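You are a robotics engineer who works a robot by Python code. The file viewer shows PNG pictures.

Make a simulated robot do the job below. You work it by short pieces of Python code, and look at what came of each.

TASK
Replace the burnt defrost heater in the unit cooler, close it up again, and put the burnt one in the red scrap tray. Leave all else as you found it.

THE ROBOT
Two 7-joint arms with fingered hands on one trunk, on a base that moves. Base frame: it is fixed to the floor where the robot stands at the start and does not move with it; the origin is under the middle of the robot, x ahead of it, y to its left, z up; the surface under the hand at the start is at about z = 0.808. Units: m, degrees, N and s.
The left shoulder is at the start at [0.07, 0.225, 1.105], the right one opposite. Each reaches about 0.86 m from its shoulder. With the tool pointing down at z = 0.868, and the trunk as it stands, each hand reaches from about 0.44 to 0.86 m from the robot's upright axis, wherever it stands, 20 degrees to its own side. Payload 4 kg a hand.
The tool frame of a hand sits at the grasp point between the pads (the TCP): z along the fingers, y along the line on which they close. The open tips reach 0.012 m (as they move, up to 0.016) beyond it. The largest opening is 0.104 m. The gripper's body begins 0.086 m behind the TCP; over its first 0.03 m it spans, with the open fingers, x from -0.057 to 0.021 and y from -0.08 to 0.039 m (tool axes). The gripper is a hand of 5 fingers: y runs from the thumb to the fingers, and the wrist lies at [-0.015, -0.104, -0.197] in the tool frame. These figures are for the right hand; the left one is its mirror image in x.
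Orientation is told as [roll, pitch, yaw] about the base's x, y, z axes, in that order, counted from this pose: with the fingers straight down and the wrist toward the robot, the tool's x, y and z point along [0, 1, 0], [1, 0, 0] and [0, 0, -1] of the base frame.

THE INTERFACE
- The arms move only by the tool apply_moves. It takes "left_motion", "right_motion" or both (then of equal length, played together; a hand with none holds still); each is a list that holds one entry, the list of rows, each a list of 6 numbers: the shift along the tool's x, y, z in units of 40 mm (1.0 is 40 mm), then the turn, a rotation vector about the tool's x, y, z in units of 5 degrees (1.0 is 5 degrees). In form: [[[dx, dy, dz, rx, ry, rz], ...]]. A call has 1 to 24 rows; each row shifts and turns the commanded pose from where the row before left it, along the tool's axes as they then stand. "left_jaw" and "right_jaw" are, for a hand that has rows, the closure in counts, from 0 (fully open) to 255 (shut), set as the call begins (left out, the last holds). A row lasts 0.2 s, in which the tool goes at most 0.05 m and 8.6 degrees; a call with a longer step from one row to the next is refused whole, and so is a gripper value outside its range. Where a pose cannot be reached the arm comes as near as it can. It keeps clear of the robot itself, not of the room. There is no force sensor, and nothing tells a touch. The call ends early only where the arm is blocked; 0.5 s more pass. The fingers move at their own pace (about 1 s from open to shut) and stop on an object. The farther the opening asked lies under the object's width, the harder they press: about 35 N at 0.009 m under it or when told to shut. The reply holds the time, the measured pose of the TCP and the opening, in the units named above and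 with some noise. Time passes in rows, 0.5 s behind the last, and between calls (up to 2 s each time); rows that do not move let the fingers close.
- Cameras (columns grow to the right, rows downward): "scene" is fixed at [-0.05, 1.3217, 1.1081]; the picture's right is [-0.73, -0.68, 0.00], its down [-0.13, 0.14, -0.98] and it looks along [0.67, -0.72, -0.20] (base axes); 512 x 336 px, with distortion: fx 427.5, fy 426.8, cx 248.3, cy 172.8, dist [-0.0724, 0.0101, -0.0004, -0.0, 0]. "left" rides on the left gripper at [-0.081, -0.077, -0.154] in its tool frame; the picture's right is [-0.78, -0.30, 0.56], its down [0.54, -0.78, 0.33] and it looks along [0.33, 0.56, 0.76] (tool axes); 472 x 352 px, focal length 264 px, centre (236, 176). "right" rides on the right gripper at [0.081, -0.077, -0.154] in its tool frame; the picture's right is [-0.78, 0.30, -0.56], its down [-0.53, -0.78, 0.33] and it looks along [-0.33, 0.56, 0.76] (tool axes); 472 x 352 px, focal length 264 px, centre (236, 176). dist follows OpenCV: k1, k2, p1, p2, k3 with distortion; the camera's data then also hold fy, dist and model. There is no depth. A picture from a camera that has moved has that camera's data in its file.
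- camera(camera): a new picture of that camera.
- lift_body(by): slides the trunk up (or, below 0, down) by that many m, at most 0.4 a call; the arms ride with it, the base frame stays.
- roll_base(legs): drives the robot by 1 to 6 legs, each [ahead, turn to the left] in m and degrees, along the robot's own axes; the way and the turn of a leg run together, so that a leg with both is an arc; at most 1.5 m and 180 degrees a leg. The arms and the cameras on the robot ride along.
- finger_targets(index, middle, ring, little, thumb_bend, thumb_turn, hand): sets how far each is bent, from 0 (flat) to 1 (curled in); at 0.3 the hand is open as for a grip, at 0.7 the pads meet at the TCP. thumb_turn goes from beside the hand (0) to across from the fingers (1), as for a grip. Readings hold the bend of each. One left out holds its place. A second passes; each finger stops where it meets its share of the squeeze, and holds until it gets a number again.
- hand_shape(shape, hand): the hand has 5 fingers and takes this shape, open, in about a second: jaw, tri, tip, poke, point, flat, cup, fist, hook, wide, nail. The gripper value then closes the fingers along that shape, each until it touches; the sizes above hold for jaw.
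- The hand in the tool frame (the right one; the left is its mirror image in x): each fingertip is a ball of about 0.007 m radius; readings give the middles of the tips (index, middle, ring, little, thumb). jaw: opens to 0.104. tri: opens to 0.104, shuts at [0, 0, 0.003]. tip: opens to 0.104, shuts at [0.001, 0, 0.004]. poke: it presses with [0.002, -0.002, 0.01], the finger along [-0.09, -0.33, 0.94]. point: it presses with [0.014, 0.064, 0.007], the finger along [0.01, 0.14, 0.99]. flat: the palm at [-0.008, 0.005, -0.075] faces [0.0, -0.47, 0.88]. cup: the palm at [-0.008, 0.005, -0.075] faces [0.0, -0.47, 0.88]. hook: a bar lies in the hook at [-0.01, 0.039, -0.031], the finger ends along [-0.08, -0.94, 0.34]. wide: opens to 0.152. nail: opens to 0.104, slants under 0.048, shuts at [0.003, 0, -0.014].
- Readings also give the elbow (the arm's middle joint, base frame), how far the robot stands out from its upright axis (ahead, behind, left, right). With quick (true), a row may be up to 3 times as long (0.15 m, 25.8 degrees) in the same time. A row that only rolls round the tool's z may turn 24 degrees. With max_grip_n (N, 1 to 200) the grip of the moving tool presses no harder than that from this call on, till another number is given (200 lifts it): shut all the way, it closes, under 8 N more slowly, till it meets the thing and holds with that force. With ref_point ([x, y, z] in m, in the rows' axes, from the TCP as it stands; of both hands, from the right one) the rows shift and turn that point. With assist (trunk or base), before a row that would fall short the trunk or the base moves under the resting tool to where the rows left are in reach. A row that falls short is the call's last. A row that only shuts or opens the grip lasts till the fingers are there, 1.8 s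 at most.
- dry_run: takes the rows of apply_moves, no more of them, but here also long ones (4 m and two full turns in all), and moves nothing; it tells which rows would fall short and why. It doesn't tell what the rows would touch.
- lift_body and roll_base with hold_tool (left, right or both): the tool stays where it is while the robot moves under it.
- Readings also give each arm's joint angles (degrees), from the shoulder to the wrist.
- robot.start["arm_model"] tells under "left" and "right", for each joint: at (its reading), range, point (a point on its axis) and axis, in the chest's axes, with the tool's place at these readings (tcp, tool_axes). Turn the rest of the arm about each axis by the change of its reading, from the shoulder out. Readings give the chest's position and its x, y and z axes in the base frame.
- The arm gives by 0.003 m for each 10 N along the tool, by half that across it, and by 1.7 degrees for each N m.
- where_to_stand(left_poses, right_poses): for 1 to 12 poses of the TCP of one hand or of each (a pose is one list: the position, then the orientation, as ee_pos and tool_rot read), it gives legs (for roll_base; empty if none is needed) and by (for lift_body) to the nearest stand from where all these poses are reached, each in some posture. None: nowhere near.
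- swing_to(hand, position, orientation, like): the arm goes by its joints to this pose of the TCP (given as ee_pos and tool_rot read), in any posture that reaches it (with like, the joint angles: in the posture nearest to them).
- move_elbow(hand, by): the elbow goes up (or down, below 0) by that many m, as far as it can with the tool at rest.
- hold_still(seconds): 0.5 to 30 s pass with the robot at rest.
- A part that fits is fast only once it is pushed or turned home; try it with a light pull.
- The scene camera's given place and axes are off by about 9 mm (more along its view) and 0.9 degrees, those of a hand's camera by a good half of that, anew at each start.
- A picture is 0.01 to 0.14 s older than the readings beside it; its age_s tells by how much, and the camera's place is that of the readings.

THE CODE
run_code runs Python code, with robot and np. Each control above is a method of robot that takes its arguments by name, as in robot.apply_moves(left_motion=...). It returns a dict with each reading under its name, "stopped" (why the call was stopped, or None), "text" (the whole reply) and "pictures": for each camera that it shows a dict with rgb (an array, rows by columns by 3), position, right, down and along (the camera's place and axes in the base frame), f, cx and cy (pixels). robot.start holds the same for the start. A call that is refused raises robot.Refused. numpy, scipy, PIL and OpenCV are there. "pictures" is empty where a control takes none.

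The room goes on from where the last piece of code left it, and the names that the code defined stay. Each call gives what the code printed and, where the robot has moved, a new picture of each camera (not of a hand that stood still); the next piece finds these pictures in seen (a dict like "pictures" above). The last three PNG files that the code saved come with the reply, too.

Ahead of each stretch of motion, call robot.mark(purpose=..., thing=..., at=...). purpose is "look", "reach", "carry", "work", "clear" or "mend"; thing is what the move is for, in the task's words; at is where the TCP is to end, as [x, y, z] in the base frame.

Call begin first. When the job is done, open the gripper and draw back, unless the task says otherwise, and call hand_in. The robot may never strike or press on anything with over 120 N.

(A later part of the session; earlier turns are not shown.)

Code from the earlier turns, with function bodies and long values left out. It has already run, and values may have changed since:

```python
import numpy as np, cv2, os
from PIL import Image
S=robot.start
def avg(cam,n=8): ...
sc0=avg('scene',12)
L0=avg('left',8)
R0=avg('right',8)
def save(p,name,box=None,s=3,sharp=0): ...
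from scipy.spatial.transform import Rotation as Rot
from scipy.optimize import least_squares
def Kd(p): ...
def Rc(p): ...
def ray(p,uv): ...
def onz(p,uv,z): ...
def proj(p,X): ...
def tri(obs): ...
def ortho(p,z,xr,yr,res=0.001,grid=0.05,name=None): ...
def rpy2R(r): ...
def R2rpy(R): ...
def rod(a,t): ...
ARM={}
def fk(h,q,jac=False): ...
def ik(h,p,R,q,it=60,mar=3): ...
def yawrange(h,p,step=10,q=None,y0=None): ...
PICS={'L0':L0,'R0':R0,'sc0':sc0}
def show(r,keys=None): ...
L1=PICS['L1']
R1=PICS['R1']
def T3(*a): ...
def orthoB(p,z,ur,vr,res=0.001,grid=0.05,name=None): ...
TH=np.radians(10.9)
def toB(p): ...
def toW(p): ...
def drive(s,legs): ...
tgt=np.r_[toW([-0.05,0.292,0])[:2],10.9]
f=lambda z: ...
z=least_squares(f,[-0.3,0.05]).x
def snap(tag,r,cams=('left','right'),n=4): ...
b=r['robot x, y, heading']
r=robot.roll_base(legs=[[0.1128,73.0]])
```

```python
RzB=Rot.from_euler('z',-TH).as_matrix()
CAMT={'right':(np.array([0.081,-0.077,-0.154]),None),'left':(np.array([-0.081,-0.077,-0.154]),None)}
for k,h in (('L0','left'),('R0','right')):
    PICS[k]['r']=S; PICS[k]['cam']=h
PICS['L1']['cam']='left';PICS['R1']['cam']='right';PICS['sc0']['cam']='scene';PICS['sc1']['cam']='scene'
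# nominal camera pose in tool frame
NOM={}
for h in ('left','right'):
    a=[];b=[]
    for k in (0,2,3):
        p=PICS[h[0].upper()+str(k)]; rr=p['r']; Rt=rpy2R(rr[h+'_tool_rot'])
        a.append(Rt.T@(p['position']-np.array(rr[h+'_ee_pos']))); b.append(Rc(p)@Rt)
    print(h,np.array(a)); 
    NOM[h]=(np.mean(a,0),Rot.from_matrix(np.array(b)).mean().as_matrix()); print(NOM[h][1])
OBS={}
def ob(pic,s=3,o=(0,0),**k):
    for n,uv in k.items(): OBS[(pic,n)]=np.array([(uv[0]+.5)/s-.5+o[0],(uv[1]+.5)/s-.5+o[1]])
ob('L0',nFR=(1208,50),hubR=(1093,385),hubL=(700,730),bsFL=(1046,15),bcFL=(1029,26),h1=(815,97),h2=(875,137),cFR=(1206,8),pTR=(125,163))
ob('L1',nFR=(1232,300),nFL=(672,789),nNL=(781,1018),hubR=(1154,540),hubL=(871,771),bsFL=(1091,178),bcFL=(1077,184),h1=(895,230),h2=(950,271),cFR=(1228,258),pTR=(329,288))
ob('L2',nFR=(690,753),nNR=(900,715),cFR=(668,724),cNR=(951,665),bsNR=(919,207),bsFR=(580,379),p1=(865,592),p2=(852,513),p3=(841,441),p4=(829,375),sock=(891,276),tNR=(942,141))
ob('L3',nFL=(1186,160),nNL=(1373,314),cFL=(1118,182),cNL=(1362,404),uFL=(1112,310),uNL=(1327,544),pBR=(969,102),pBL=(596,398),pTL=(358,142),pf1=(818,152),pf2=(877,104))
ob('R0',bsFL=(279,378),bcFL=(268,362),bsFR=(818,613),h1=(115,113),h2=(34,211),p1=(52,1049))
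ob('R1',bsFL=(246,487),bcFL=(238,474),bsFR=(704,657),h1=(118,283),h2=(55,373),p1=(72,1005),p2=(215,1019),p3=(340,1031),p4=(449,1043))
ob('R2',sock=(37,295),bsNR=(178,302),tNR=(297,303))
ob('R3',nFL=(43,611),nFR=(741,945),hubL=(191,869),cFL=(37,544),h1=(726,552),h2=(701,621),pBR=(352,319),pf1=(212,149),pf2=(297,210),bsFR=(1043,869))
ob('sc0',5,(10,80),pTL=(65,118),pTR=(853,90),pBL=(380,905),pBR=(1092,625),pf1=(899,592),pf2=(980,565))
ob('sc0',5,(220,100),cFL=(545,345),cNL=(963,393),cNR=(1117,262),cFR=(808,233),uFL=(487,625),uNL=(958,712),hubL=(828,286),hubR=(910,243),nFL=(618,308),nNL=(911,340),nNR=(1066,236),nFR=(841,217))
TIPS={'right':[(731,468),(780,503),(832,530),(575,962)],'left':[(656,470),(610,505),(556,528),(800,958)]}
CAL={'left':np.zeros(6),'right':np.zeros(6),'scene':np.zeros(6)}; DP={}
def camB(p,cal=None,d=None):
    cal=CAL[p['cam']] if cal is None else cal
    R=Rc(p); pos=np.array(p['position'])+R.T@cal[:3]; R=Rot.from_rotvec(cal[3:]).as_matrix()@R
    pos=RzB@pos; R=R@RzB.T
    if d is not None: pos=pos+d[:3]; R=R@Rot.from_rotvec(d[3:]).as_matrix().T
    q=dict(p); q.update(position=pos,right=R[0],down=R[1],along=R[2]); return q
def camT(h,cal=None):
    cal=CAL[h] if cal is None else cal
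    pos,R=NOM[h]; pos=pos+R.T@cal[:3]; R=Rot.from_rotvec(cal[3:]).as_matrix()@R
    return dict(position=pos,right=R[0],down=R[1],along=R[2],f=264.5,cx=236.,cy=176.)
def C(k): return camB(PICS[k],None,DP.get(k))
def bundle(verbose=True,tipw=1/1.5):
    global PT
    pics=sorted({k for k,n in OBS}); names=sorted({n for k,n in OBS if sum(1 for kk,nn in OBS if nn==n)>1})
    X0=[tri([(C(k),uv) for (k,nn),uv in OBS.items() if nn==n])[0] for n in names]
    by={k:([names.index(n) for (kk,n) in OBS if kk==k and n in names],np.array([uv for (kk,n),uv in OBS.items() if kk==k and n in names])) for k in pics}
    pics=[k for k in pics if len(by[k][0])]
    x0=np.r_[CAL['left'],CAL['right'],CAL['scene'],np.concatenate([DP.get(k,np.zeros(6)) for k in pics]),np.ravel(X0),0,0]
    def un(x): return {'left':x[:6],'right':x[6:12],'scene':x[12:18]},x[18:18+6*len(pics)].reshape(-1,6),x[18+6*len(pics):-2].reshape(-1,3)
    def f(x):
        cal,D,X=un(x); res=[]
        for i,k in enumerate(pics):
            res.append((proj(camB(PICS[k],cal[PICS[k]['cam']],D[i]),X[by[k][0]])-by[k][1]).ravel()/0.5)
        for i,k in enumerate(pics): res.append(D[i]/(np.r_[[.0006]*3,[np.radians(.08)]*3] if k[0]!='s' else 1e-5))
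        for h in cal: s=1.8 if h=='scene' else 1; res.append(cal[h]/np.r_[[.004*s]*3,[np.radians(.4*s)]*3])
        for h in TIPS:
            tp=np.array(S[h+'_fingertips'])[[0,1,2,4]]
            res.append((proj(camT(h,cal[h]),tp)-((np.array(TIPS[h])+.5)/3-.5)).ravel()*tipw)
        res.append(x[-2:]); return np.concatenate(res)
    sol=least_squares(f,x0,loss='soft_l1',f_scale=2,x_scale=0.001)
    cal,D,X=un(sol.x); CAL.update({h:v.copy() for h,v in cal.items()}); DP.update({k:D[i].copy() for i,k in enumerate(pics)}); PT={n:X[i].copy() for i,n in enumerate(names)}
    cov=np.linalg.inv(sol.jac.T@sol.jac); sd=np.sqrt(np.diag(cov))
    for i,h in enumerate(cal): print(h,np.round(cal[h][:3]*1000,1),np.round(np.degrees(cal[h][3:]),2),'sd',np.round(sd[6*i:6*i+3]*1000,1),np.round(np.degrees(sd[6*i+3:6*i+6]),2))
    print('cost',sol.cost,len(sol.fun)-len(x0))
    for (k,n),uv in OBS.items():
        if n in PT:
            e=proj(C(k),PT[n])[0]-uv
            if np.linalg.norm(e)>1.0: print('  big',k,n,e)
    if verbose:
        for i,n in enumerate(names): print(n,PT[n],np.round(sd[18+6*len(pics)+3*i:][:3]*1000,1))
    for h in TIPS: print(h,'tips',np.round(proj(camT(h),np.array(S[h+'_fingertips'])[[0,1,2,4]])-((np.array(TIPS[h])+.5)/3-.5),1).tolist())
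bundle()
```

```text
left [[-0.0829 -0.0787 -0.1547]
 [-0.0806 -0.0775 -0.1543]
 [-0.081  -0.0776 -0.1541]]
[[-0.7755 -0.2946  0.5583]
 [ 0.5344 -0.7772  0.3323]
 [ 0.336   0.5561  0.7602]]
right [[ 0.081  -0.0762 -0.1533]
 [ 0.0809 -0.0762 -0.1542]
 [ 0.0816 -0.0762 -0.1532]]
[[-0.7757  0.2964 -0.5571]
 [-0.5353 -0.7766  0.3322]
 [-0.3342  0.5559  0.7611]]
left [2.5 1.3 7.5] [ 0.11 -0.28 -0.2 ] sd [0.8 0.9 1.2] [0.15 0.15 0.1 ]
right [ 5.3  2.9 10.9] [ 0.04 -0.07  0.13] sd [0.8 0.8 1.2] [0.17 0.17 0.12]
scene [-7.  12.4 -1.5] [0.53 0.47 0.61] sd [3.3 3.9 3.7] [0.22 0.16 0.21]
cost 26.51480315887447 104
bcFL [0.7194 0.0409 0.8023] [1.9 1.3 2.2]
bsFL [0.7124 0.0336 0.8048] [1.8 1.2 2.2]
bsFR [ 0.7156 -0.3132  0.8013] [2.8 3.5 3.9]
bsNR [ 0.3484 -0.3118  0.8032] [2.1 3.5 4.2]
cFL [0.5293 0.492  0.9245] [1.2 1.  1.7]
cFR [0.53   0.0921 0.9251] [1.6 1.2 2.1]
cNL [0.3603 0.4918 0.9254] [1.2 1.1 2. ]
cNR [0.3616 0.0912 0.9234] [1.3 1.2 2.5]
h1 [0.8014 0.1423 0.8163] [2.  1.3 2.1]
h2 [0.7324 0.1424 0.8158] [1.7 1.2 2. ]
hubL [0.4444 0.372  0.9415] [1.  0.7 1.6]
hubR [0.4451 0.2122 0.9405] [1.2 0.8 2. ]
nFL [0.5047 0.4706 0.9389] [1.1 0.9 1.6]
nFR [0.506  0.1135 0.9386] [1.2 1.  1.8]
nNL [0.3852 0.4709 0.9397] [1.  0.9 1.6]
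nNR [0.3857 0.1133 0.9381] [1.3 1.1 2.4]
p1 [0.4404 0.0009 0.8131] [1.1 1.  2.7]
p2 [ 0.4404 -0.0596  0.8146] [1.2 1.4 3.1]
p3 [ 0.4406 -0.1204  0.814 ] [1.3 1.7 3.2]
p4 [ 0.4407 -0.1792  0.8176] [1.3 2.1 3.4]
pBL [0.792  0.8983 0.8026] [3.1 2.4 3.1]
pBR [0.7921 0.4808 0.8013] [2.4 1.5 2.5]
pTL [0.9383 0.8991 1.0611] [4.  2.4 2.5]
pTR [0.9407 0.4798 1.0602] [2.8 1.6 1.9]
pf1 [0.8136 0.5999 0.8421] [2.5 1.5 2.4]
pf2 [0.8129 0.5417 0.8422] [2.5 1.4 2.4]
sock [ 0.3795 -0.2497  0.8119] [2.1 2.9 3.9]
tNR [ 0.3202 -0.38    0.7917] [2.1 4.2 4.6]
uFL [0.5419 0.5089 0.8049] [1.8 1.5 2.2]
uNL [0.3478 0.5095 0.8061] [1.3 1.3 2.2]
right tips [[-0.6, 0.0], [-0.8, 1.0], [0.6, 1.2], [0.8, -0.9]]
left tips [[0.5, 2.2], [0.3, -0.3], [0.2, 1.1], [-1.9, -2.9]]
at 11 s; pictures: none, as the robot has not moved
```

```python
def zoom(p,box,s=8,pts=None,rad=None,lines=None,sharp=0,gamma=1):
    im=p['rgb'][box[1]:box[3],box[0]:box[2]]
    if gamma!=1: im=(255*(im/255.)**gamma).astype(np.uint8)
    im=cv2.resize(np.ascontiguousarray(im),None,fx=s,fy=s,interpolation=cv2.INTER_CUBIC)
    tf=lambda uv:(uv-np.array(box[:2])+.5)*s-.5
    if pts is not None:
        for X in np.atleast_2d(pts):
            uv=tf(proj(p,X)[0]); c=(int(round(uv[0])),int(round(uv[1])))
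            if rad:
                v=X-p['position']; v=v/np.linalg.norm(v); a=np.cross(v,[0,0.3,1]);a/=np.linalg.norm(a);b=np.cross(v,a); t=np.linspace(0,6.283,40)[:,None]
                cv2.polylines(im,[np.round(tf(proj(p,X+rad*(a*np.cos(t)+b*np.sin(t))))).astype(np.int32)],True,(0,255,0),1,cv2.LINE_AA)
            cv2.drawMarker(im,c,(255,0,0),cv2.MARKER_CROSS,9,1)
    for Ln in (lines or []):
        Ln=np.array(Ln,float); Ln=np.concatenate([np.linspace(Ln[i],Ln[i+1],6) for i in range(len(Ln)-1)]); uv=proj(p,Ln)
        if (uv>-999).all(): cv2.polylines(im,[np.round(tf(uv)*16).astype(np.int32)],False,(0,255,0),1,cv2.LINE_AA,4)
    return im
def out(name,*ims,vert=False):
    if vert:
        W=max(i.shape[1] for i in ims); Image.fromarray(np.vstack([np.pad(i,((0,4),(0,W-i.shape[1]),(0,0))) for i in ims])).save(name)
    else:
        H=max(i.shape[0] for i in ims); Image.fromarray(np.hstack([np.pad(i,((0,H-i.shape[0]),(0,4),(0,0))) for i in ims])).save(name)
cr=camT('right');cr['rgb']=PICS['R1']['rgb'];cl=camT('left');cl['rgb']=PICS['L3']['rgb']
tr=np.array(S['right_fingertips']);tl=np.array(S['left_fingertips'])
out('a.png',zoom(cr,(228,125,318,200),8,tr,.007,gamma=.6),zoom(cl,(145,125,235,200),8,tl,.007,gamma=.6))
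out('b.png',zoom(cr,(170,275,250,345),8,tr,.007,gamma=.6),zoom(cl,(210,275,290,345),8,tl,.007,gamma=.6))
def tipsB(r,h): 
    return np.array([toB(np.array(r[h+'_ee_pos'])+rpy2R(r[h+'_tool_rot'])@t) for t in np.array(r[h+'_fingertips'])])
out('c.png',zoom(C('sc0'),(360,70,450,145),12,np.r_[tipsB(S,'left'),tipsB(S,'right')],.007,gamma=.6))
```

```text
at 11 s; pictures: a.png, b.png, c.png
```

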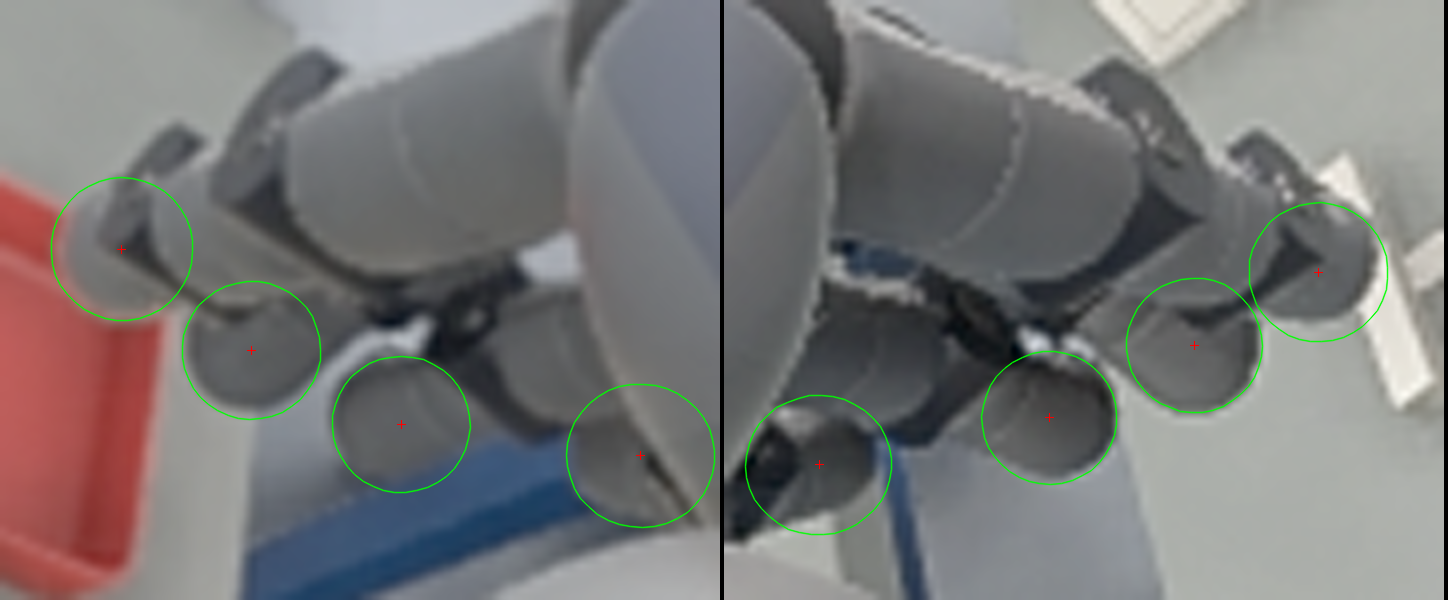

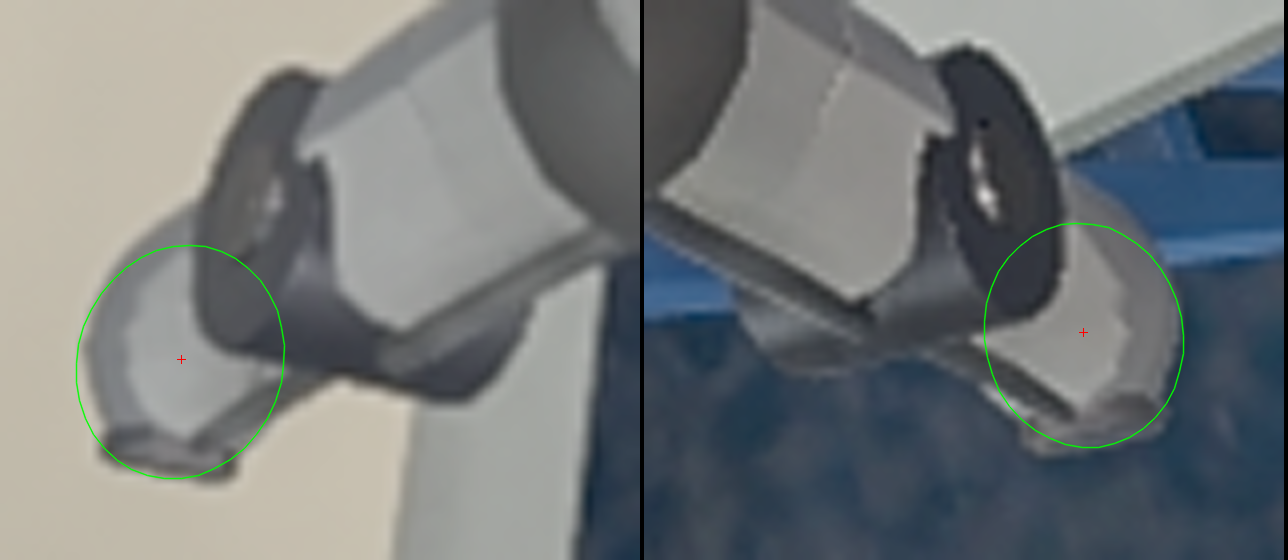

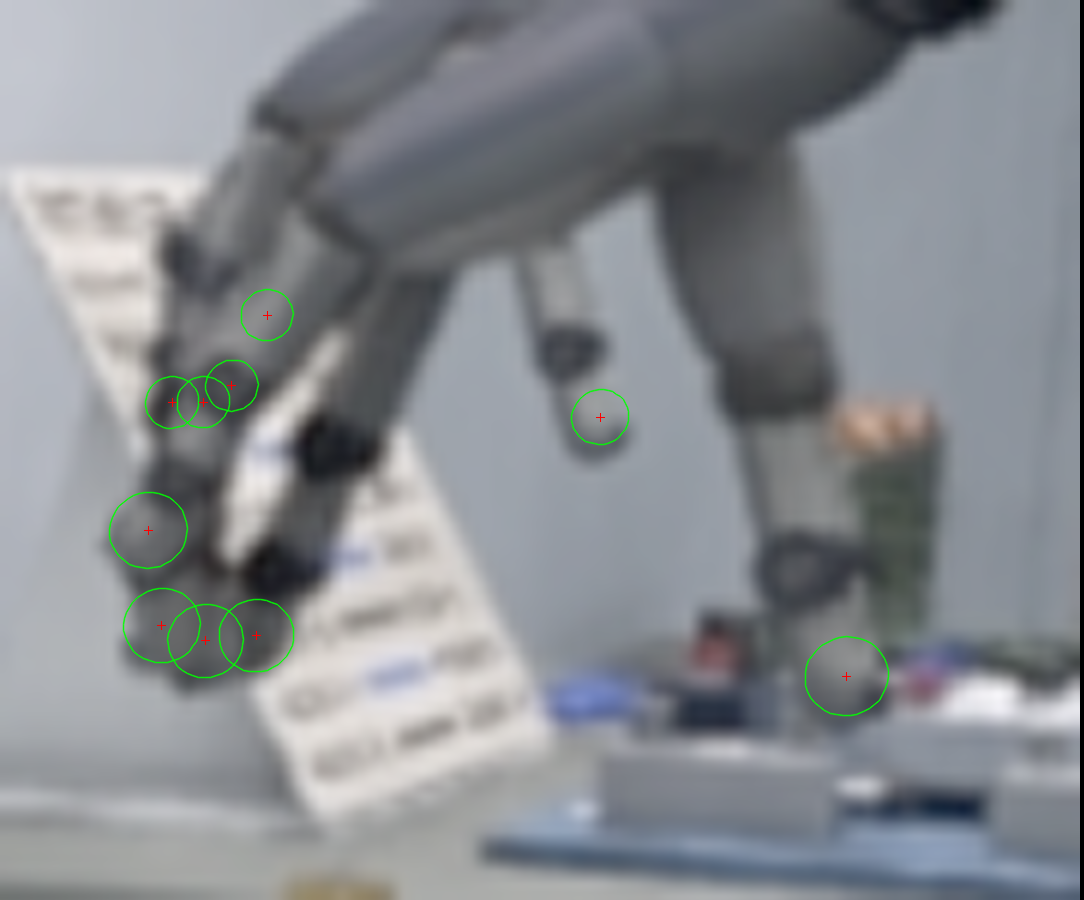

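```python
def Z(uv,o,s): return (np.array(uv)+.5)/s-.5+np.array(o)
NT=np.array([[0.006,0.059,0.003],[-0.011,0.059,0.004],[-0.028,0.06,0],[0,-0.0595,0.002]])
MX=np.array([-1,1,1])
HF=[ # right uv, left uv, known point or None
 (Z((126,243),(228,125),8),Z((584,256),(145,125),8),NT[0]),(Z((250,343),(228,125),8),Z((472,348),(145,125),8),NT[1]),(Z((400,422),(228,125),8),Z((325,420),(145,125),8),NT[2]),
 (Z((180,352),(170,275),8),Z((439,328),(210,275),8),NT[3]),
 (Z((100,243),(228,125),8),Z((598,258),(145,125),8),None),(Z((212,203),(228,125),8),Z((479,218),(145,125),8),None),
 (Z((99,452),(170,275),8),Z((521,423),(210,275),8),None),(Z((300,160),(170,275),8),Z((306,137),(210,275),8),None)]
HD=[.21,.195,.17,.155]
tl=tipsB(S,'left');tr=tipsB(S,'right')
KN=[('sc0',tr[4],Z((596,430),(360,70),12)),('sc0',tl[4],Z((843,686),(360,70),12)),('sc0',tl[1],Z((200,652),(360,70),12)),('sc0',tl[2],Z((160,638),(360,70),12))]
def bundle(verbose=True):
    global PT
    pics=sorted({k for k,n in OBS}); names=sorted({n for k,n in OBS if sum(1 for kk,nn in OBS if nn==n)>1})
    X0=[tri([(C(k),uv) for (k,nn),uv in OBS.items() if nn==n])[0] for n in names]
    by={k:([names.index(n) for (kk,n) in OBS if kk==k and n in names],np.array([uv for (kk,n),uv in OBS.items() if kk==k and n in names])) for k in pics}
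    pics=[k for k in pics if len(by[k][0])]
    cr=camT('right'); H0=[h[2] if h[2] is not None else cr['position']+ray(cr,h[0])*HD[i-4] for i,h in enumerate(HF)]
    nh=3*len(HF)
    x0=np.r_[CAL['left'],CAL['right'],CAL['scene'],np.concatenate([DP.get(k,np.zeros(6)) for k in pics]),np.ravel(X0),np.ravel(H0)]
    def un(x): return {'left':x[:6],'right':x[6:12],'scene':x[12:18]},x[18:18+6*len(pics)].reshape(-1,6),x[18+6*len(pics):-nh].reshape(-1,3)
    sg=np.array([[.0008]*3 if h[2] is not None else [.006]*3 for h in HF])
    def f(x):
        cal,D,X=un(x); res=[]; H=x[-nh:].reshape(-1,3)
        for i,k in enumerate(pics):
            res.append((proj(camB(PICS[k],cal[PICS[k]['cam']],D[i]),X[by[k][0]])-by[k][1]).ravel()/0.4)
        for i,k in enumerate(pics): res.append(D[i]/(np.r_[[.0006]*3,[np.radians(.08)]*3] if k[0]!='s' else 1e-5))
        for h in cal: s=1.8 if h=='scene' else 1; res.append(cal[h]/np.r_[.003*s,.003*s,.005*s,[np.radians(.35*s)]*3])
        res.append((proj(camT('right',cal['right']),H)-[h[0] for h in HF]).ravel()/.7)
        res.append((proj(camT('left',cal['left']),H*MX)-[h[1] for h in HF]).ravel()/.7)
        res.append(((H-H0)/sg).ravel())
        for k,Xk,uv in KN: res.append((proj(camB(PICS[k],cal[PICS[k]['cam']]),Xk)[0]-uv)/.5)
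        return np.concatenate(res)
    sol=least_squares(f,x0,loss='soft_l1',f_scale=2,x_scale=0.001)
    cal,D,X=un(sol.x); CAL.update({h:v.copy() for h,v in cal.items()}); DP.update({k:D[i].copy() for i,k in enumerate(pics)}); PT={n:X[i].copy() for i,n in enumerate(names)}
    cov=np.linalg.inv(sol.jac.T@sol.jac); sd=np.sqrt(np.diag(cov))
    for i,h in enumerate(cal): print(h,np.round(cal[h][:3]*1000,1),np.round(np.degrees(cal[h][3:]),2),'sd',np.round(sd[6*i:6*i+3]*1000,1),np.round(np.degrees(sd[6*i+3:6*i+6]),2))
    print('cost',sol.cost,len(sol.fun)-len(x0))
    for (k,n),uv in OBS.items():
        if n in PT:
            e=proj(C(k),PT[n])[0]-uv
            if np.linalg.norm(e)>1.0: print('  big',k,n,e)
    for i,n in enumerate(names):
        if verbose is True or (verbose and n in verbose): print(n,PT[n],np.round(sd[18+6*len(pics)+3*i:][:3]*1000,1))
    print('hand dev',np.round((sol.x[-nh:].reshape(-1,3)-H0)[:4]*1000,1).tolist(),'KN',[np.round(proj(C(k),Xk)[0]-uv,1).tolist() for k,Xk,uv in KN])
bundle()
```

```text
left [2.8 1.6 5.6] [ 0.04 -0.19 -0.21] sd [0.6 0.7 0.8] [0.12 0.13 0.08]
right [4.9 3.5 8.4] [-0.01 -0.2   0.05] sd [0.6 0.7 0.9] [0.15 0.14 0.1 ]
scene [-6.7 11.6 -2.6] [0.45 0.46 0.57] sd [2.4 2.6 3.1] [0.15 0.11 0.16]
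cost 33.98561296171205 128
bcFL [0.7185 0.0412 0.8047] [1.5 1.  1.8]
bsFL [0.7115 0.0339 0.8072] [1.4 1.  1.7]
bsFR [ 0.7137 -0.3117  0.8052] [2.3 2.9 3.1]
bsNR [ 0.3478 -0.3109  0.8059] [1.6 3.  3.5]
cFL [0.5285 0.4919 0.9266] [0.8 0.7 1.1]
cFR [0.5288 0.0927 0.9275] [1.  0.9 1.2]
cNL [0.3596 0.4916 0.9272] [0.8 0.8 1.2]
cNR [0.3608 0.0919 0.9258] [0.8 0.9 1.4]
h1 [0.8004 0.1424 0.819 ] [1.6 1.  1.7]
h2 [0.7314 0.1425 0.8183] [1.3 0.9 1.5]
hubL [0.4436 0.372  0.9433] [0.6 0.6 0.9]
hubR [0.4441 0.2123 0.9427] [0.7 0.6 1.2]
nFL [0.5039 0.4706 0.9409] [0.7 0.7 1. ]
nFR [0.5048 0.114  0.9409] [0.8 0.7 1. ]
nNL [0.3844 0.4708 0.9416] [0.7 0.7 0.9]
nNR [0.3848 0.114  0.9404] [0.8 0.9 1.3]
p1 [0.4397 0.0015 0.8156] [0.9 0.9 2.2]
p2 [ 0.4396 -0.0588  0.8173] [1.  1.1 2.5]
p3 [ 0.4398 -0.1194  0.8169] [1.  1.4 2.6]
p4 [ 0.4398 -0.178   0.8206] [1.1 1.7 2.8]
pBL [0.792  0.8983 0.8046] [2.4 1.9 2.5]
pBR [0.7918 0.4806 0.8036] [1.7 1.1 1.9]
pTL [0.9383 0.899  1.0635] [3.  1.9 2.1]
pTR [0.94   0.4798 1.0628] [2.1 1.2 1.6]
pf1 [0.8133 0.5997 0.8443] [1.8 1.2 1.9]
pf2 [0.8126 0.5415 0.8445] [1.7 1.1 1.9]
sock [ 0.3789 -0.2488  0.8146] [1.7 2.5 3.3]
tNR [ 0.3196 -0.3791  0.7944] [1.6 3.6 3.8]
uFL [0.5415 0.5088 0.8069] [1.2 1.2 1.6]
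uNL [0.3473 0.5094 0.8079] [1.  1.  1.4]
hand dev [[-0.0, 0.3, -0.3], [-0.0, 0.3, -0.3], [-0.5, -0.1, -0.2], [0.1, -0.2, 0.1]] KN [[-0.1, -0.3], [-0.3, 0.1], [0.0, -0.0], [-0.3, -0.1]]
at 11 s; pictures: none, as the robot has not moved
```

```python
def circ(c,r,z=None,n=32):
    t=np.linspace(0,2*np.pi,n+1); return np.stack([c[0]+r*np.cos(t),c[1]+r*np.sin(t),np.full(n+1,c[2] if z is None else z)],1)
def around(k,X,w=30,s=8,**kw):
    p=C(k) if isinstance(k,str) else k; uv=proj(p,X)[0]; H,W=p['rgb'].shape[:2]
    x0=int(np.clip(uv[0]-w,0,W-2*w));y0=int(np.clip(uv[1]-w,0,H-2*w)); return zoom(p,(x0,y0,x0+2*w,y0+2*w),s,**kw)
def nutl(c): return [circ(c,.014,.940),circ(c,.014,.932)]
out('a.png',around('L0',PT['nFR'],22,10,lines=nutl(PT['nFR'])),around('L3',PT['nNL'],22,10,lines=nutl(PT['nNL'])),around('R3',PT['nFL'],22,10,lines=nutl(PT['nFL'])))
out('b.png',around('L0',PT['nFR'],22,10),around('L3',PT['nNL'],22,10),around('sc0',PT['nNL'],14,16,lines=nutl(PT['nNL'])))
def rect(u0,u1,v0,v1,z): return [[u0,v0,z],[u0,v1,z],[u1,v1,z],[u1,v0,z],[u0,v0,z]]
save(PICS['sc0'],'c.png',(305,135,465,255),8,.7)
# seam height at the near-left corner
for k,uv in (('L3',Z((1352,466),(0,0),3)),('sc0',Z((950,555),(220,100),5)),('L3',Z((1347,497),(0,0),3))):
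    p=C(k); zs=np.linspace(.8,.93,261); d=np.linalg.norm(proj(p,[[.3596,.4916,z] for z in zs])-uv,axis=1); print(k,zs[d.argmin()],d.min())
```

```text
L3 0.863 0.05319800302290214
sc0 0.8635 0.3399624692461249
L3 0.8230000000000001 0.056499501953333184
at 11 s; pictures: a.png, b.png, c.png
```

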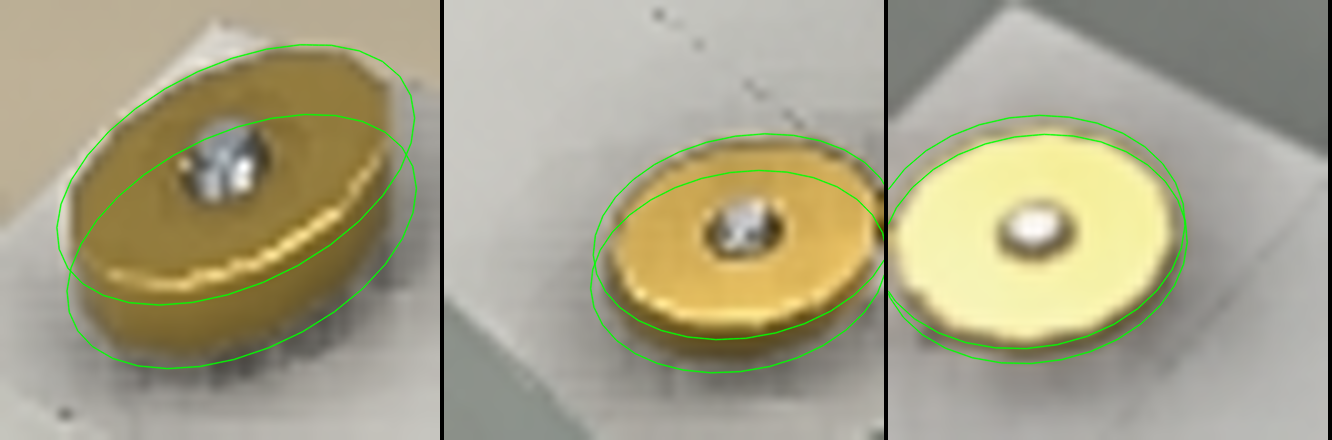

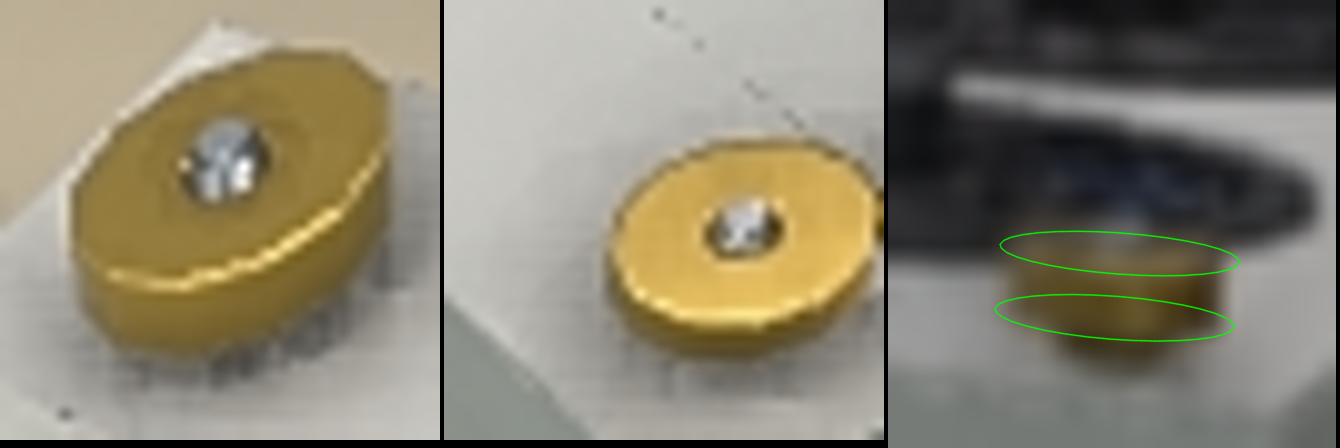

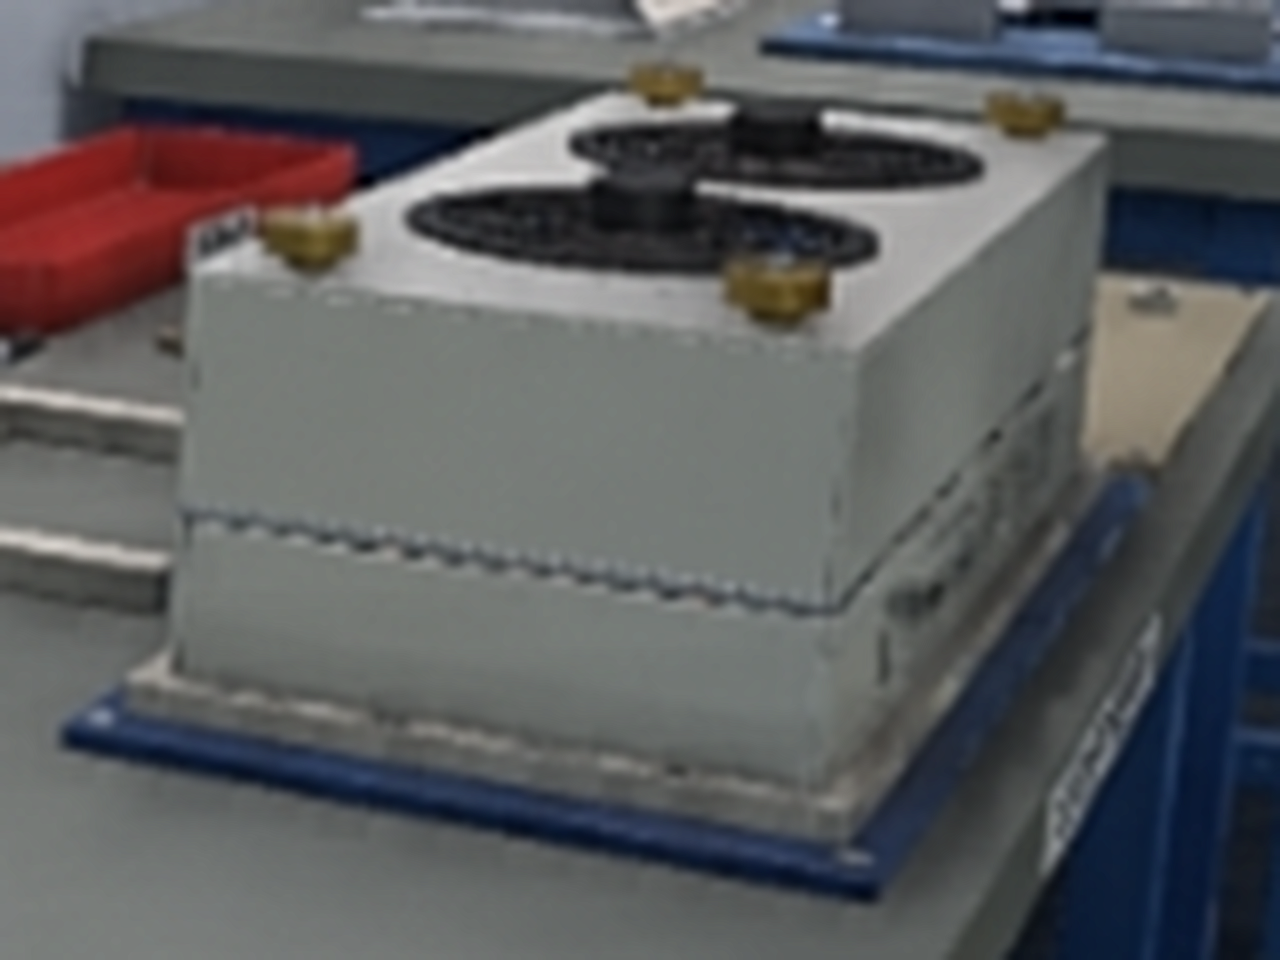

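```python
out('a.png',ortho(C('L3'),0.803,(0.25,0.85),(0.42,1.05),0.0008,0.05),ortho(C('R3'),0.815,(0.5,0.9),(0.05,0.6),0.0008,0.05))
for n,o in dict(rail=[('L3',Z((852,299),(0,0),3)),('sc0',Z((30,632),(220,100),5))],rail2=[('L3',Z((903,375),(0,0),3)),('sc0',Z((228,677),(220,100),5))],
    back=[('R3',Z((471,392),(0,0),3)),('L1',Z((693,450),(0,0),3)),('L0',Z((583,368),(0,0),3))]).items(): print(n,tri([(C(k),uv) for k,uv in o]))
LAST=r
def RB(rpy): return rpy2R(rpy)          # orientation given in the bench frame
def meas(r,h): return RzB@np.array(r[h+'_ee_pos']),RzB@rpy2R(r[h+'_tool_rot'])
def chestB(r): return RzB@np.array(r['chest position']),RzB@np.array(r['chest axes']).T
def fkB(r,h):
    c,Rc_=chestB(r); p,R=fk(h,r[h+'_joint angles']); return c+Rc_@p,Rc_@R
EST={}
for h in ('left','right'):
    EST[h]=meas(LAST,h); print(h,EST[h][0],R2rpy(EST[h][1]),fkB(LAST,h)[0])
c=chestB(LAST)[0]
for n in ('nNR','nFR'): print(n,yawrange('right',PT[n]+[0,0,.003]-c,5,y0=0))
for n in ('nNL','nFL'): print(n,yawrange('left',PT[n]+[0,0,.003]-c,5,y0=0))
def rowsof(start,poses):
    p,R=start; rows=[]
    for p2,R2 in poses:
        rows.append(np.r_[R.T@(p2-p)/0.04,np.degrees(Rot.from_matrix(R.T@R2).as_rotvec())/5].round(5).tolist()); p,R=p2,R2
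    return rows
def P(u,v,z,yaw=0,roll=0,pitch=0): return (np.array([u,v,z],float),RB([roll,pitch,yaw]))
for a,b in (('nNL','nNR'),('nFL','nFR')):
    L=[P(*PT[a][:2],1.0,-35)]+[P(*PT[a][:2],.944,y) for y in range(-35,166,20)]
    Rr=[P(*PT[b][:2],1.0,-80),P(*PT[b][:2],1.0,-160)]+[P(*PT[b][:2],.944,y) for y in range(-145,36,20)]
    print(robot.dry_run(left_motion=[rowsof(EST['left'],L)],right_motion=[rowsof(EST['right'],Rr)])['text'])
```

```text
rail (array([0.6831, 0.6421, 0.8144]), [array([-0.1, -0.1]), array([0.1, 0.1])])
rail2 (array([0.5913, 0.6407, 0.8136]), [array([-0., -0.]), array([0.1, 0. ])])
back (array([0.7962, 0.3831, 0.809 ]), [array([1.1, 0.3]), array([-0.5, -0.2]), array([0.1, 1.3])])
left [0.2969 0.6978 1.1548] [-0.1  0.   0.2] [0.2963 0.6986 1.1563]
right [0.5061 0.3177 1.1819] [-0.1  0.   0.2] [0.5067 0.3189 1.1825]
nNR [-200, 55]
nFR [-200, 45]
nNL [-200, 80]
nFL [-200, 125]
left hand would fall short: row 9, 10, 11, 12 (row 9: joint 6, 7 at its end (1 is at the shoulder); short by 0.002 m and 14.0 degrees; another posture of the arm reaches the last pose; with assist the robot looks for a place from which the rows are in reach)
left fingertips at the last pose, as now bent (base frame): [[0.23, 0.545, 0.942], [0.228, 0.529, 0.941], [0.226, 0.512, 0.945], [0.228, 0.496, 0.964], [0.347, 0.531, 0.943]]
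right fingertips at the last pose, as now bent (base frame): [[0.393, 0.232, 0.941], [0.406, 0.22, 0.94], [0.418, 0.209, 0.944], [0.428, 0.197, 0.963], [0.316, 0.143, 0.942]]
left hand would fall short: row 11, 12 (row 11: joint 6, 7 at its end (1 is at the shoulder); short by 0.002 m and 21.0 degrees; another posture of the arm reaches the last pose; with assist the robot looks for a place from which the rows are in reach)
left fingertips at the last pose, as now bent (base frame): [[0.348, 0.568, 0.942], [0.346, 0.551, 0.941], [0.343, 0.534, 0.945], [0.345, 0.519, 0.964], [0.464, 0.553, 0.943]]
right fingertips at the last pose, as now bent (base frame): [[0.511, 0.254, 0.941], [0.524, 0.243, 0.94], [0.536, 0.231, 0.944], [0.545, 0.219, 0.963], [0.434, 0.166, 0.942]]
at 11 s; pictures: scene, a.png
```

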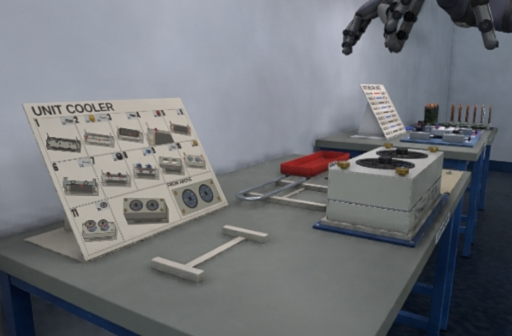

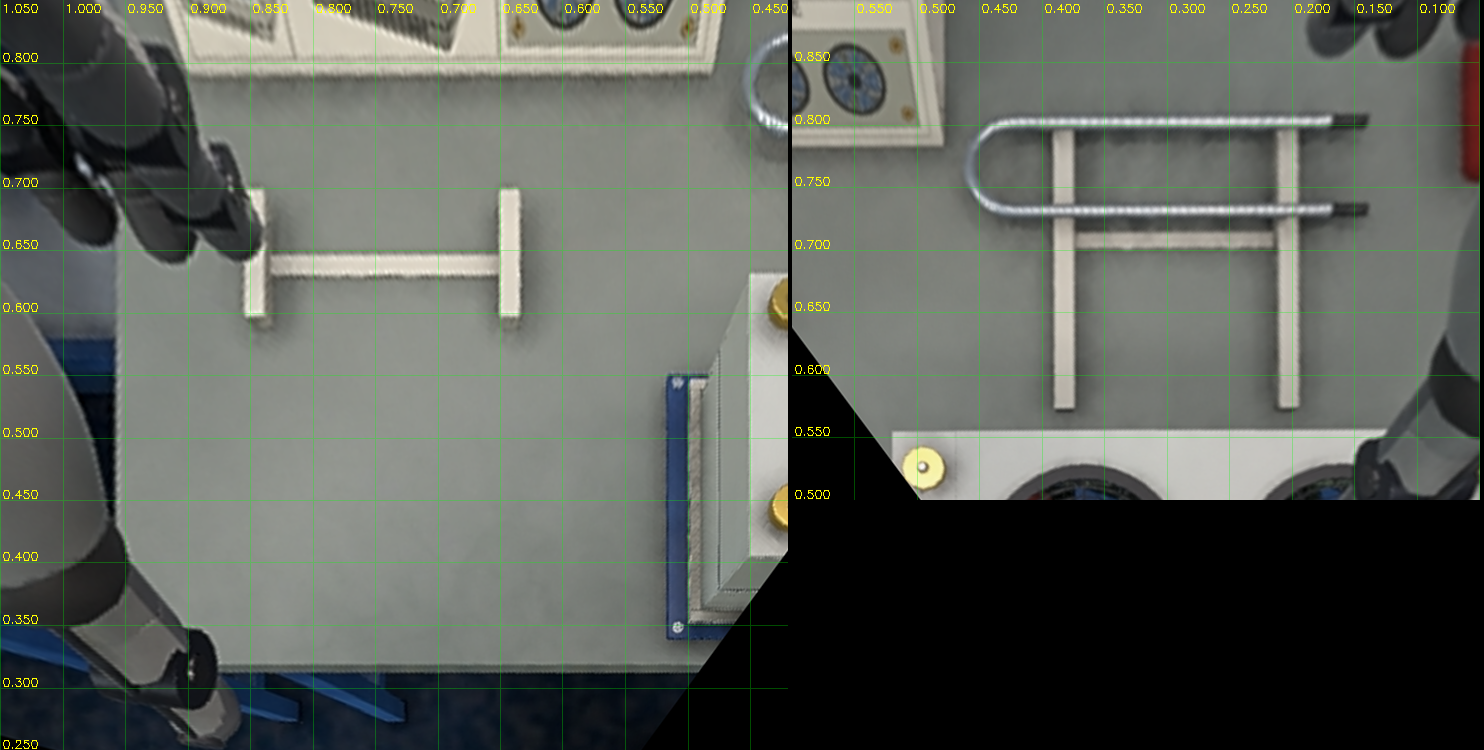

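```python
from scipy.spatial.transform import Slerp
HS=('left','right')
def ang(Ra,Rb): return np.degrees(np.linalg.norm(Rot.from_matrix(Ra.T@Rb).as_rotvec()))
def lerp(a,b,t): return (a[0]+(b[0]-a[0])*t, a[1]@Rot.from_rotvec(t*Rot.from_matrix(a[1].T@b[1]).as_rotvec()).as_matrix())
def plan(W,v=0.035,w=8.0,start=None,ease=True):
    """W: {hand:[poses]} equal counts; v m/row (scalar or per leg). returns {hand:[poses]}"""
    start=start or EST; n=len(next(iter(W.values()))); vs=np.broadcast_to(v,n)
    K={h:[start[h]]+list(W[h]) for h in W}
    d=np.array([max(max(np.linalg.norm(K[h][i+1][0]-K[h][i][0])/vs[i],ang(K[h][i][1],K[h][i+1][1])/w) for h in W)+1e-9 for i in range(n)])
    cum=np.r_[0,np.cumsum(d)]; T=cum[-1]
    N=int(np.ceil(T+(1 if ease and T>1.5 else 0)-1e-6)); N=max(N,1); st=np.ones(N)
    if ease and T>1.5: st[0]=st[-1]=0.5
    s=np.cumsum(st)/st.sum()*T; o={h:[] for h in W}
    for x in s:
        i=min(np.searchsorted(cum,x,side='right')-1,n-1)
        for h in W: o[h].append(lerp(K[h][i],K[h][i+1],min(1,(x-cum[i])/d[i])))
    return o
def cat(*pl): return {h:sum([list(p[h]) for p in pl],[]) for h in pl[0]}
def endof(pl): return {h:pl[h][-1] for h in pl}
def hold(st,n): return {h:[st[h]]*n for h in st}
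def cnt(gap): return int(np.clip(round(255*(1-gap/0.104)),0,255))
LOG=[]
def run(pl,jaw=None,free=True,quiet=False,**kw):
    global LAST
    n=len(next(iter(pl.values()))); nc=int(np.ceil(n/24)); per=int(np.ceil(n/nc))
    for i in range(0,n,per):
        a=dict(kw)
        for h in pl:
            a[h+'_motion']=[rowsof(EST[h],pl[h][i:i+per])]
            if jaw is not None and i==0:
                j=jaw.get(h) if isinstance(jaw,dict) else jaw
                if j is not None: a[h+'_jaw']=j
        r=robot.apply_moves(**a); LAST=r
        for h in pl: EST[h]=pl[h][i:i+per][-1]
        LOG.append((dict(EST),r))
        if r['stopped'] or 'short' in r['text']: print('!!',r['text']); break
    for h in pl:
        m=meas(r,h); e=m[0]-EST[h][0]; er=np.degrees(Rot.from_matrix(m[1]@EST[h][1].T).as_rotvec())
        if not quiet: print(h[0],m[0],np.round(R2rpy(m[1]),1),'err mm',np.round(e*1000,1),np.round(er,1),'gap',r[h+'_finger_gap'],'bend',r[h+'_bend'][:5])
        if free and not r['stopped']:
            if np.linalg.norm(e)<0.004: EST[h]=lerp(EST[h],m,0.25)
            else: print('   off by',e)
    return r
def go(left=None,right=None,v=0.035,w=8.0,**kw):
    W={h:(x if isinstance(x,list) else [x]) for h,x in (('left',left),('right',right)) if x is not None}
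    return run(plan(W,v,w),**kw)
def dry(pl):
    n=len(next(iter(pl.values()))); idx=np.unique(np.round(np.linspace(0,n-1,min(n,24))).astype(int))
    t=robot.dry_run(**{h+'_motion':[rowsof(EST[h],[pl[h][i] for i in idx])] for h in pl})['text']
    print('\n'.join(l for l in t.split('\n') if 'fingertips' not in l))
def mark(purpose,thing,pose): robot.mark(purpose=purpose,thing=thing,at=[float(x) for x in toW(pose[0] if isinstance(pose,tuple) else pose)])
def simq(h,poses,q=None):
    c,Rch=chestB(LAST); q=np.array(LAST[h+'_joint angles'] if q is None else q); o=[]
    for p,R in poses:
        q,e=ik(h,Rch.T@(p-c),Rch.T@R,q,30); o.append(np.r_[q,e*1000])
    return np.array(o)
NUT={'NL':np.array([.3845,.4707]),'FL':np.array([.5042,.4707]),'NR':np.array([.3847,.1140]),'FR':np.array([.5046,.1140])}
for h,n,ys in (('left','NL',range(80,-141,-20)),('right','NR',range(40,-161,-20))):
    pl=plan({h:[P(*NUT[n],1.0,ys[0])]}); q=simq(h,pl[h])[-1,:7]
    print(h); print(np.c_[list(ys),np.round(simq(h,[P(*NUT[n],.944,y) for y in ys],q))])
```

```text
left
[[  80.  -63.  144.   46.  126.   81.  -81.  164.   70.]
 [  60.  -63.  144.   44.  130.   69.  -78.  152.   55.]
 [  40.  -63.  144.   41.  133.   56.  -74.  142.   37.]
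 [  20.  -63.  144.   37.  135.   44.  -67.  131.   17.]
 [   0.  -63.  141.   34.  135.   33.  -58.  118.    0.]
 [ -20.  -59.  137.   28.  133.   26.  -41.  102.    0.]
 [ -40.  -55.  137.   22.  129.   22.  -20.   88.    0.]
 [ -60.  -52.  141.   17.  122.   18.   -0.   78.    0.]
 [ -80.  -54.  144.   17.  114.    7.   17.   75.    0.]
 [-100.  -58.  144.   23.  107.   -9.   34.   75.    0.]
 [-120.  -63.  144.   30.  101.  -19.   48.   69.    4.]
 [-140.  -63.  144.   34.  101.  -27.   57.   60.   26.]]
right
[[  40.   81.   67. -102.  129. -127.   44. -145.    0.]
 [  20.   75.   64.  -97.  134. -142.   60. -116.    0.]
 [   0.   72.   58.  -94.  135. -148.   78.  -94.    0.]
 [ -20.   72.   50.  -93.  134. -146.   96.  -75.    0.]
 [ -40.   77.   42.  -99.  129. -137.  107.  -53.    0.]
 [ -60.   88.   34. -109.  123. -120.  107.  -29.    0.]
 [ -80.   92.   29. -112.  115. -105.  107.  -12.    0.]
 [-100.   93.   27. -112.  108.  -93.  106.    1.    0.]
 [-120.   93.   26. -112.  100.  -82.  105.   14.    0.]
 [-140.   93.   27. -112.   95.  -73.  102.   26.    0.]
 [-160.   92.   30. -112.   91.  -65.   99.   38.    0.]]
at 11 s; pictures: none, as the robot has not moved
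```

```python
def swivel(h,q):
    p,R,J,Pp=fk(h,q,True); s=Pp[1];e=Pp[3];w=Pp[5]; a=(w-s)/np.linalg.norm(w-s)
    d=np.array([0,0,-1.]); d-=a*(a@d); d/=np.linalg.norm(d); o=np.cross(a,d)*(1 if h=='left' else -1)
    return np.degrees(np.arctan2((e-s)@o,(e-s)@d))
print('swivel now',[swivel(h,LAST[h+'_joint angles']) for h in HS])
def iks(h,p,R,sw,q):
    def f(q):
        pp,RR=fk(h,q); return np.r_[(pp-p)*100,Rot.from_matrix(R@RR.T).as_rotvec()*20,(swivel(h,q)-sw)*.1]
    s=least_squares(f,q); return s.x,s.cost
MIR=np.array([1,1,-1,1,-1,-1,-1])
for sw in (40,60,80,100):
    q=np.array([72,58,-94,135,-148,78,-94.])*MIR; print('left swivel',sw)
    for y in (0,-30,-60,0,30,60,90,120,150):
        p,R=P(*NUT['NL'],.944,y); q,cst=iks('left',p-c,R,sw,q); lim=ARM['left']['lim']
        print('  ',y,np.round(q),'OK' if ((q>lim[:,0])&(q<lim[:,1])).all() and cst<1e-3 else 'x')
d=robot.dry_run(left_motion=[rowsof(EST['left'],[P(*NUT['NL'],1.0,-60)]+[P(*NUT['NL'],.944,y) for y in range(-60,161,20)])]); print(d)
```

```text
swivel now [np.float64(43.380376324928385), np.float64(87.82197443222597)]
left swivel 40
   0 [ 23.  30. 148. 239. 196. -92.  41.] x
   -30 [ 20.  33. 159. 243. 219. -81.   5.] x
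   -60 [ 24.  34. 162. 252. 242. -84. -29.] x
   0 [ 23.  30. 148. 239. 196. -92.  41.] x
   30 [  30.   24.  136.  242.  183. -111.   71.] x
   60 [  37.   17.  131.  251.  181. -129.   97.] x
   90 [  43.   13.  131.  263.  190. -141.  126.] x
   120 [  47.   11.  133.  274.  210. -147.  160.] x
   150 [  50.   13.  137.  282.  232. -145.  197.] x
left swivel 60
   0 [ 37.  43. 129. 239. 205. -85.  58.] x
   -30 [ 31.  47. 140. 243. 226. -69.  19.] x
   -60 [ 33.  48. 143. 252. 252. -69. -22.] x
   0 [ 37.  43. 129. 239. 205. -85.  58.] x
   30 [  45.   34.  118.  242.  199. -108.   89.] x
   60 [  51.   26.  113.  251.  205. -125.  117.] x
   90 [  56.   20.  113.  263.  219. -135.  147.] x
   120 [  58.   19.  115.  274.  237. -137.  177.] x
   150 [  60.   20.  118.  282.  254. -133.  206.] x
left swivel 80
   0 [ 59.  50. 102. 239. 211. -77.  74.] x
   -30 [ 52.  57. 111. 243. 229. -56.  32.] x
   -60 [ 54.  58. 114. 252. 260. -53. -17.] x
   0 [ 59.  50. 102. 239. 211. -77.  74.] x
   30 [  65.   39.   94.  242.  212. -100.  105.] x
   60 [  69.   29.   93.  251.  224. -116.  133.] x
   90 [  71.   24.   94.  263.  240. -123.  160.] x
   120 [  72.   22.   95.  274.  256. -124.  184.] x
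   150 [  72.   24.   97.  282.  271. -120.  208.] x
left swivel 100
   0 [ 84.  49.  71. 239. 215. -67.  89.] x
   -30 [ 83.  58.  74. 243. 228. -43.  47.] x
   -60 [ 83.  59.  76. 252. 270. -36. -15.] x
   0 [ 84.  49.  71. 239. 215. -67.  89.] x
   30 [ 86.  37.  70. 242. 223. -89. 119.] x
   60 [  86.   27.   72.  251.  239. -103.  144.] x
   90 [  86.   22.   74.  263.  255. -109.  166.] x
   120 [  86.   21.   75.  274.  271. -110.  186.] x
   150 [  86.   23.   76.  282.  285. -107.  206.] x
{'stopped': None, 'text': 'left hand would fall short: row 10, 11, 12, 13 (row 10: joint 6, 7 at its end (1 is at the shoulder); short by 0.003 m and 9.0 degrees; another posture of the arm reaches the last pose; with assist the robot looks for a place from which the rows are in reach)\nleft fingertips at the last pose, as now bent (base frame): [[0.232, 0.55, 0.942], [0.228, 0.534, 0.941], [0.224, 0.517, 0.945], [0.225, 0.502, 0.964], [0.346, 0.526, 0.943]]', 'left hand would fall short': 'row 10, 11, 12, 13 (row 10: joint 6, 7 at its end (1 is at the shoulder); short by 0.003 m and 9.0 degrees; another posture of the arm reaches the last pose; with assist the robot looks for a place from which the rows are in reach)', 'left fingertips at the last pose, as now bent (base frame)': [[0.232, 0.55, 0.942], [0.228, 0.534, 0.941], [0.224, 0.517, 0.945], [0.225, 0.502, 0.964], [0.346, 0.526, 0.943]], 'pictures': {}}
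at 11 s; pictures: scene
```

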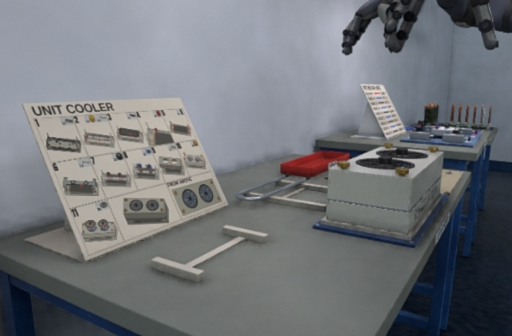

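```python
for nn in ('NL','FL'):
  for sw in (60,85):
    q=np.array([72,58,-94,135,32,-78,86.]); print(nn,'left swivel',sw)
    for y in (0,-30,-60,-90,-120,-60,0,30,60,90,110):
        p,R=P(*NUT[nn],.944,y); q,cst=iks('left',p-c,R,sw,q); lim=ARM['left']['lim']
        print('  ',y,np.round(q),'OK' if ((q>lim[:,0])&(q<lim[:,1])).all() and cst<1e-3 else 'x')
q=np.array(LAST['left_joint angles']);p,R=fk('left',q)
for sw in (45,55,65,75,85):
    q,cst=iks('left',p,R,sw,q); print(sw,np.round(q),cst)
```

```text
NL left swivel 60
   0 [ 30.  48. -47. 135.  25. -92.  61.] OK
   -30 [ 22.  52. -33. 131.  44. -75.  24.] OK
   -60 [ 24.  52. -30. 122.  69. -71. -15.] OK
   -90 [ 34.  49. -36. 111.  88. -81. -48.] OK
   -120 [ 44.  44. -45. 100.  97. -95. -74.] OK
   -60 [ 24.  52. -30. 122.  69. -71. -15.] OK
   0 [ 30.  48. -47. 135.  25. -92.  61.] OK
   30 [  41.   40.  -60.  132.   20. -115.   92.] OK
   60 [  48.   32.  -65.  123.   27. -132.  121.] x
   90 [  52.   27.  -66.  111.   44. -140.  154.] x
   110 [  54.   25.  -64.  104.   58. -141.  176.] x
NL left swivel 85
   0 [ 64.  57. -85. 135.  31. -81.  82.] OK
   -30 [ 56.  65. -75. 131.  46. -58.  42.] OK
   -60 [ 56.  66. -71. 122.  76. -50.  -7.] OK
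   -90 [ 63.  61. -75. 111. 102. -60. -50.] OK
   -120 [ 69.  52. -80. 100. 113. -76. -79.] OK
   -60 [ 56.  66. -71. 122.  76. -50.  -7.] OK
   0 [ 64.  57. -85. 135.  31. -81.  82.] OK
   30 [  70.   46.  -92.  132.   36. -104.  113.] OK
   60 [  73.   36.  -93.  123.   51. -118.  143.] x
   90 [  75.   31.  -92.  111.   68. -123.  170.] x
   110 [  75.   29.  -90.  104.   79. -123.  186.] x
FL left swivel 60
   0 [ 44.  41. -51. 111.  31. -83.  52.] OK
   -30 [ 42.  44. -45. 107.  51. -69.  15.] OK
   -60 [ 46.  43. -44.  96.  75. -69. -25.] OK
   -90 [ 54.  39. -49.  81.  92. -81. -60.] OK
   -120 [ 61.  30. -54.  65.  96. -98. -90.] OK
   -60 [ 46.  43. -44.  96.  75. -69. -25.] OK
   0 [ 44.  41. -51. 111.  31. -83.  52.] OK
   30 [  50.   34.  -58.  108.   22. -103.   81.] OK
   60 [  55.   26.  -62.   98.   24. -119.  107.] x
   90 [  60.   19.  -63.   84.   33. -129.  133.] x
   110 [  63.   16.  -63.   73.   42. -133.  151.] x
FL left swivel 85
   0 [ 70.  49. -84. 111.  40. -71.  70.] OK
   -30 [ 68.  53. -80. 107.  58. -52.  29.] OK
   -60 [ 69.  52. -79.  96.  90. -50. -22.] OK
   -90 [ 73.  45. -81.  81. 111. -65. -64.] OK
   -120 [ 76.  35. -83.  65. 117. -85. -94.] OK
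   -60 [ 69.  52. -79.  96.  90. -50. -22.] OK
   0 [ 70.  49. -84. 111.  40. -71.  70.] OK
   30 [ 73.  40. -88. 108.  39. -92.  99.] OK
   60 [  75.   30.  -89.   98.   47. -108.  124.] OK
   90 [  77.   23.  -89.   84.   59. -117.  147.] x
   110 [  77.   19.  -88.   73.   69. -120.  162.] x
45 [  -6.   65.   51.  135.   81. -106.   25.] 4.462832018246627e-22
55 [-26.  70.  65. 135.  84. -97.  27.] 1.3739965051163524e-19
65 [-53.  73.  86. 135.  87. -87.  27.] 1.8367366447308195e-18
75 [-82.  71. 109. 135.  91. -78.  28.] 3.1632504603509555e-17
85 [-105.   67.  126.  135.   94.  -68.   27.] 8.092419834610866e-22
at 11 s; pictures: none, as the robot has not moved
```

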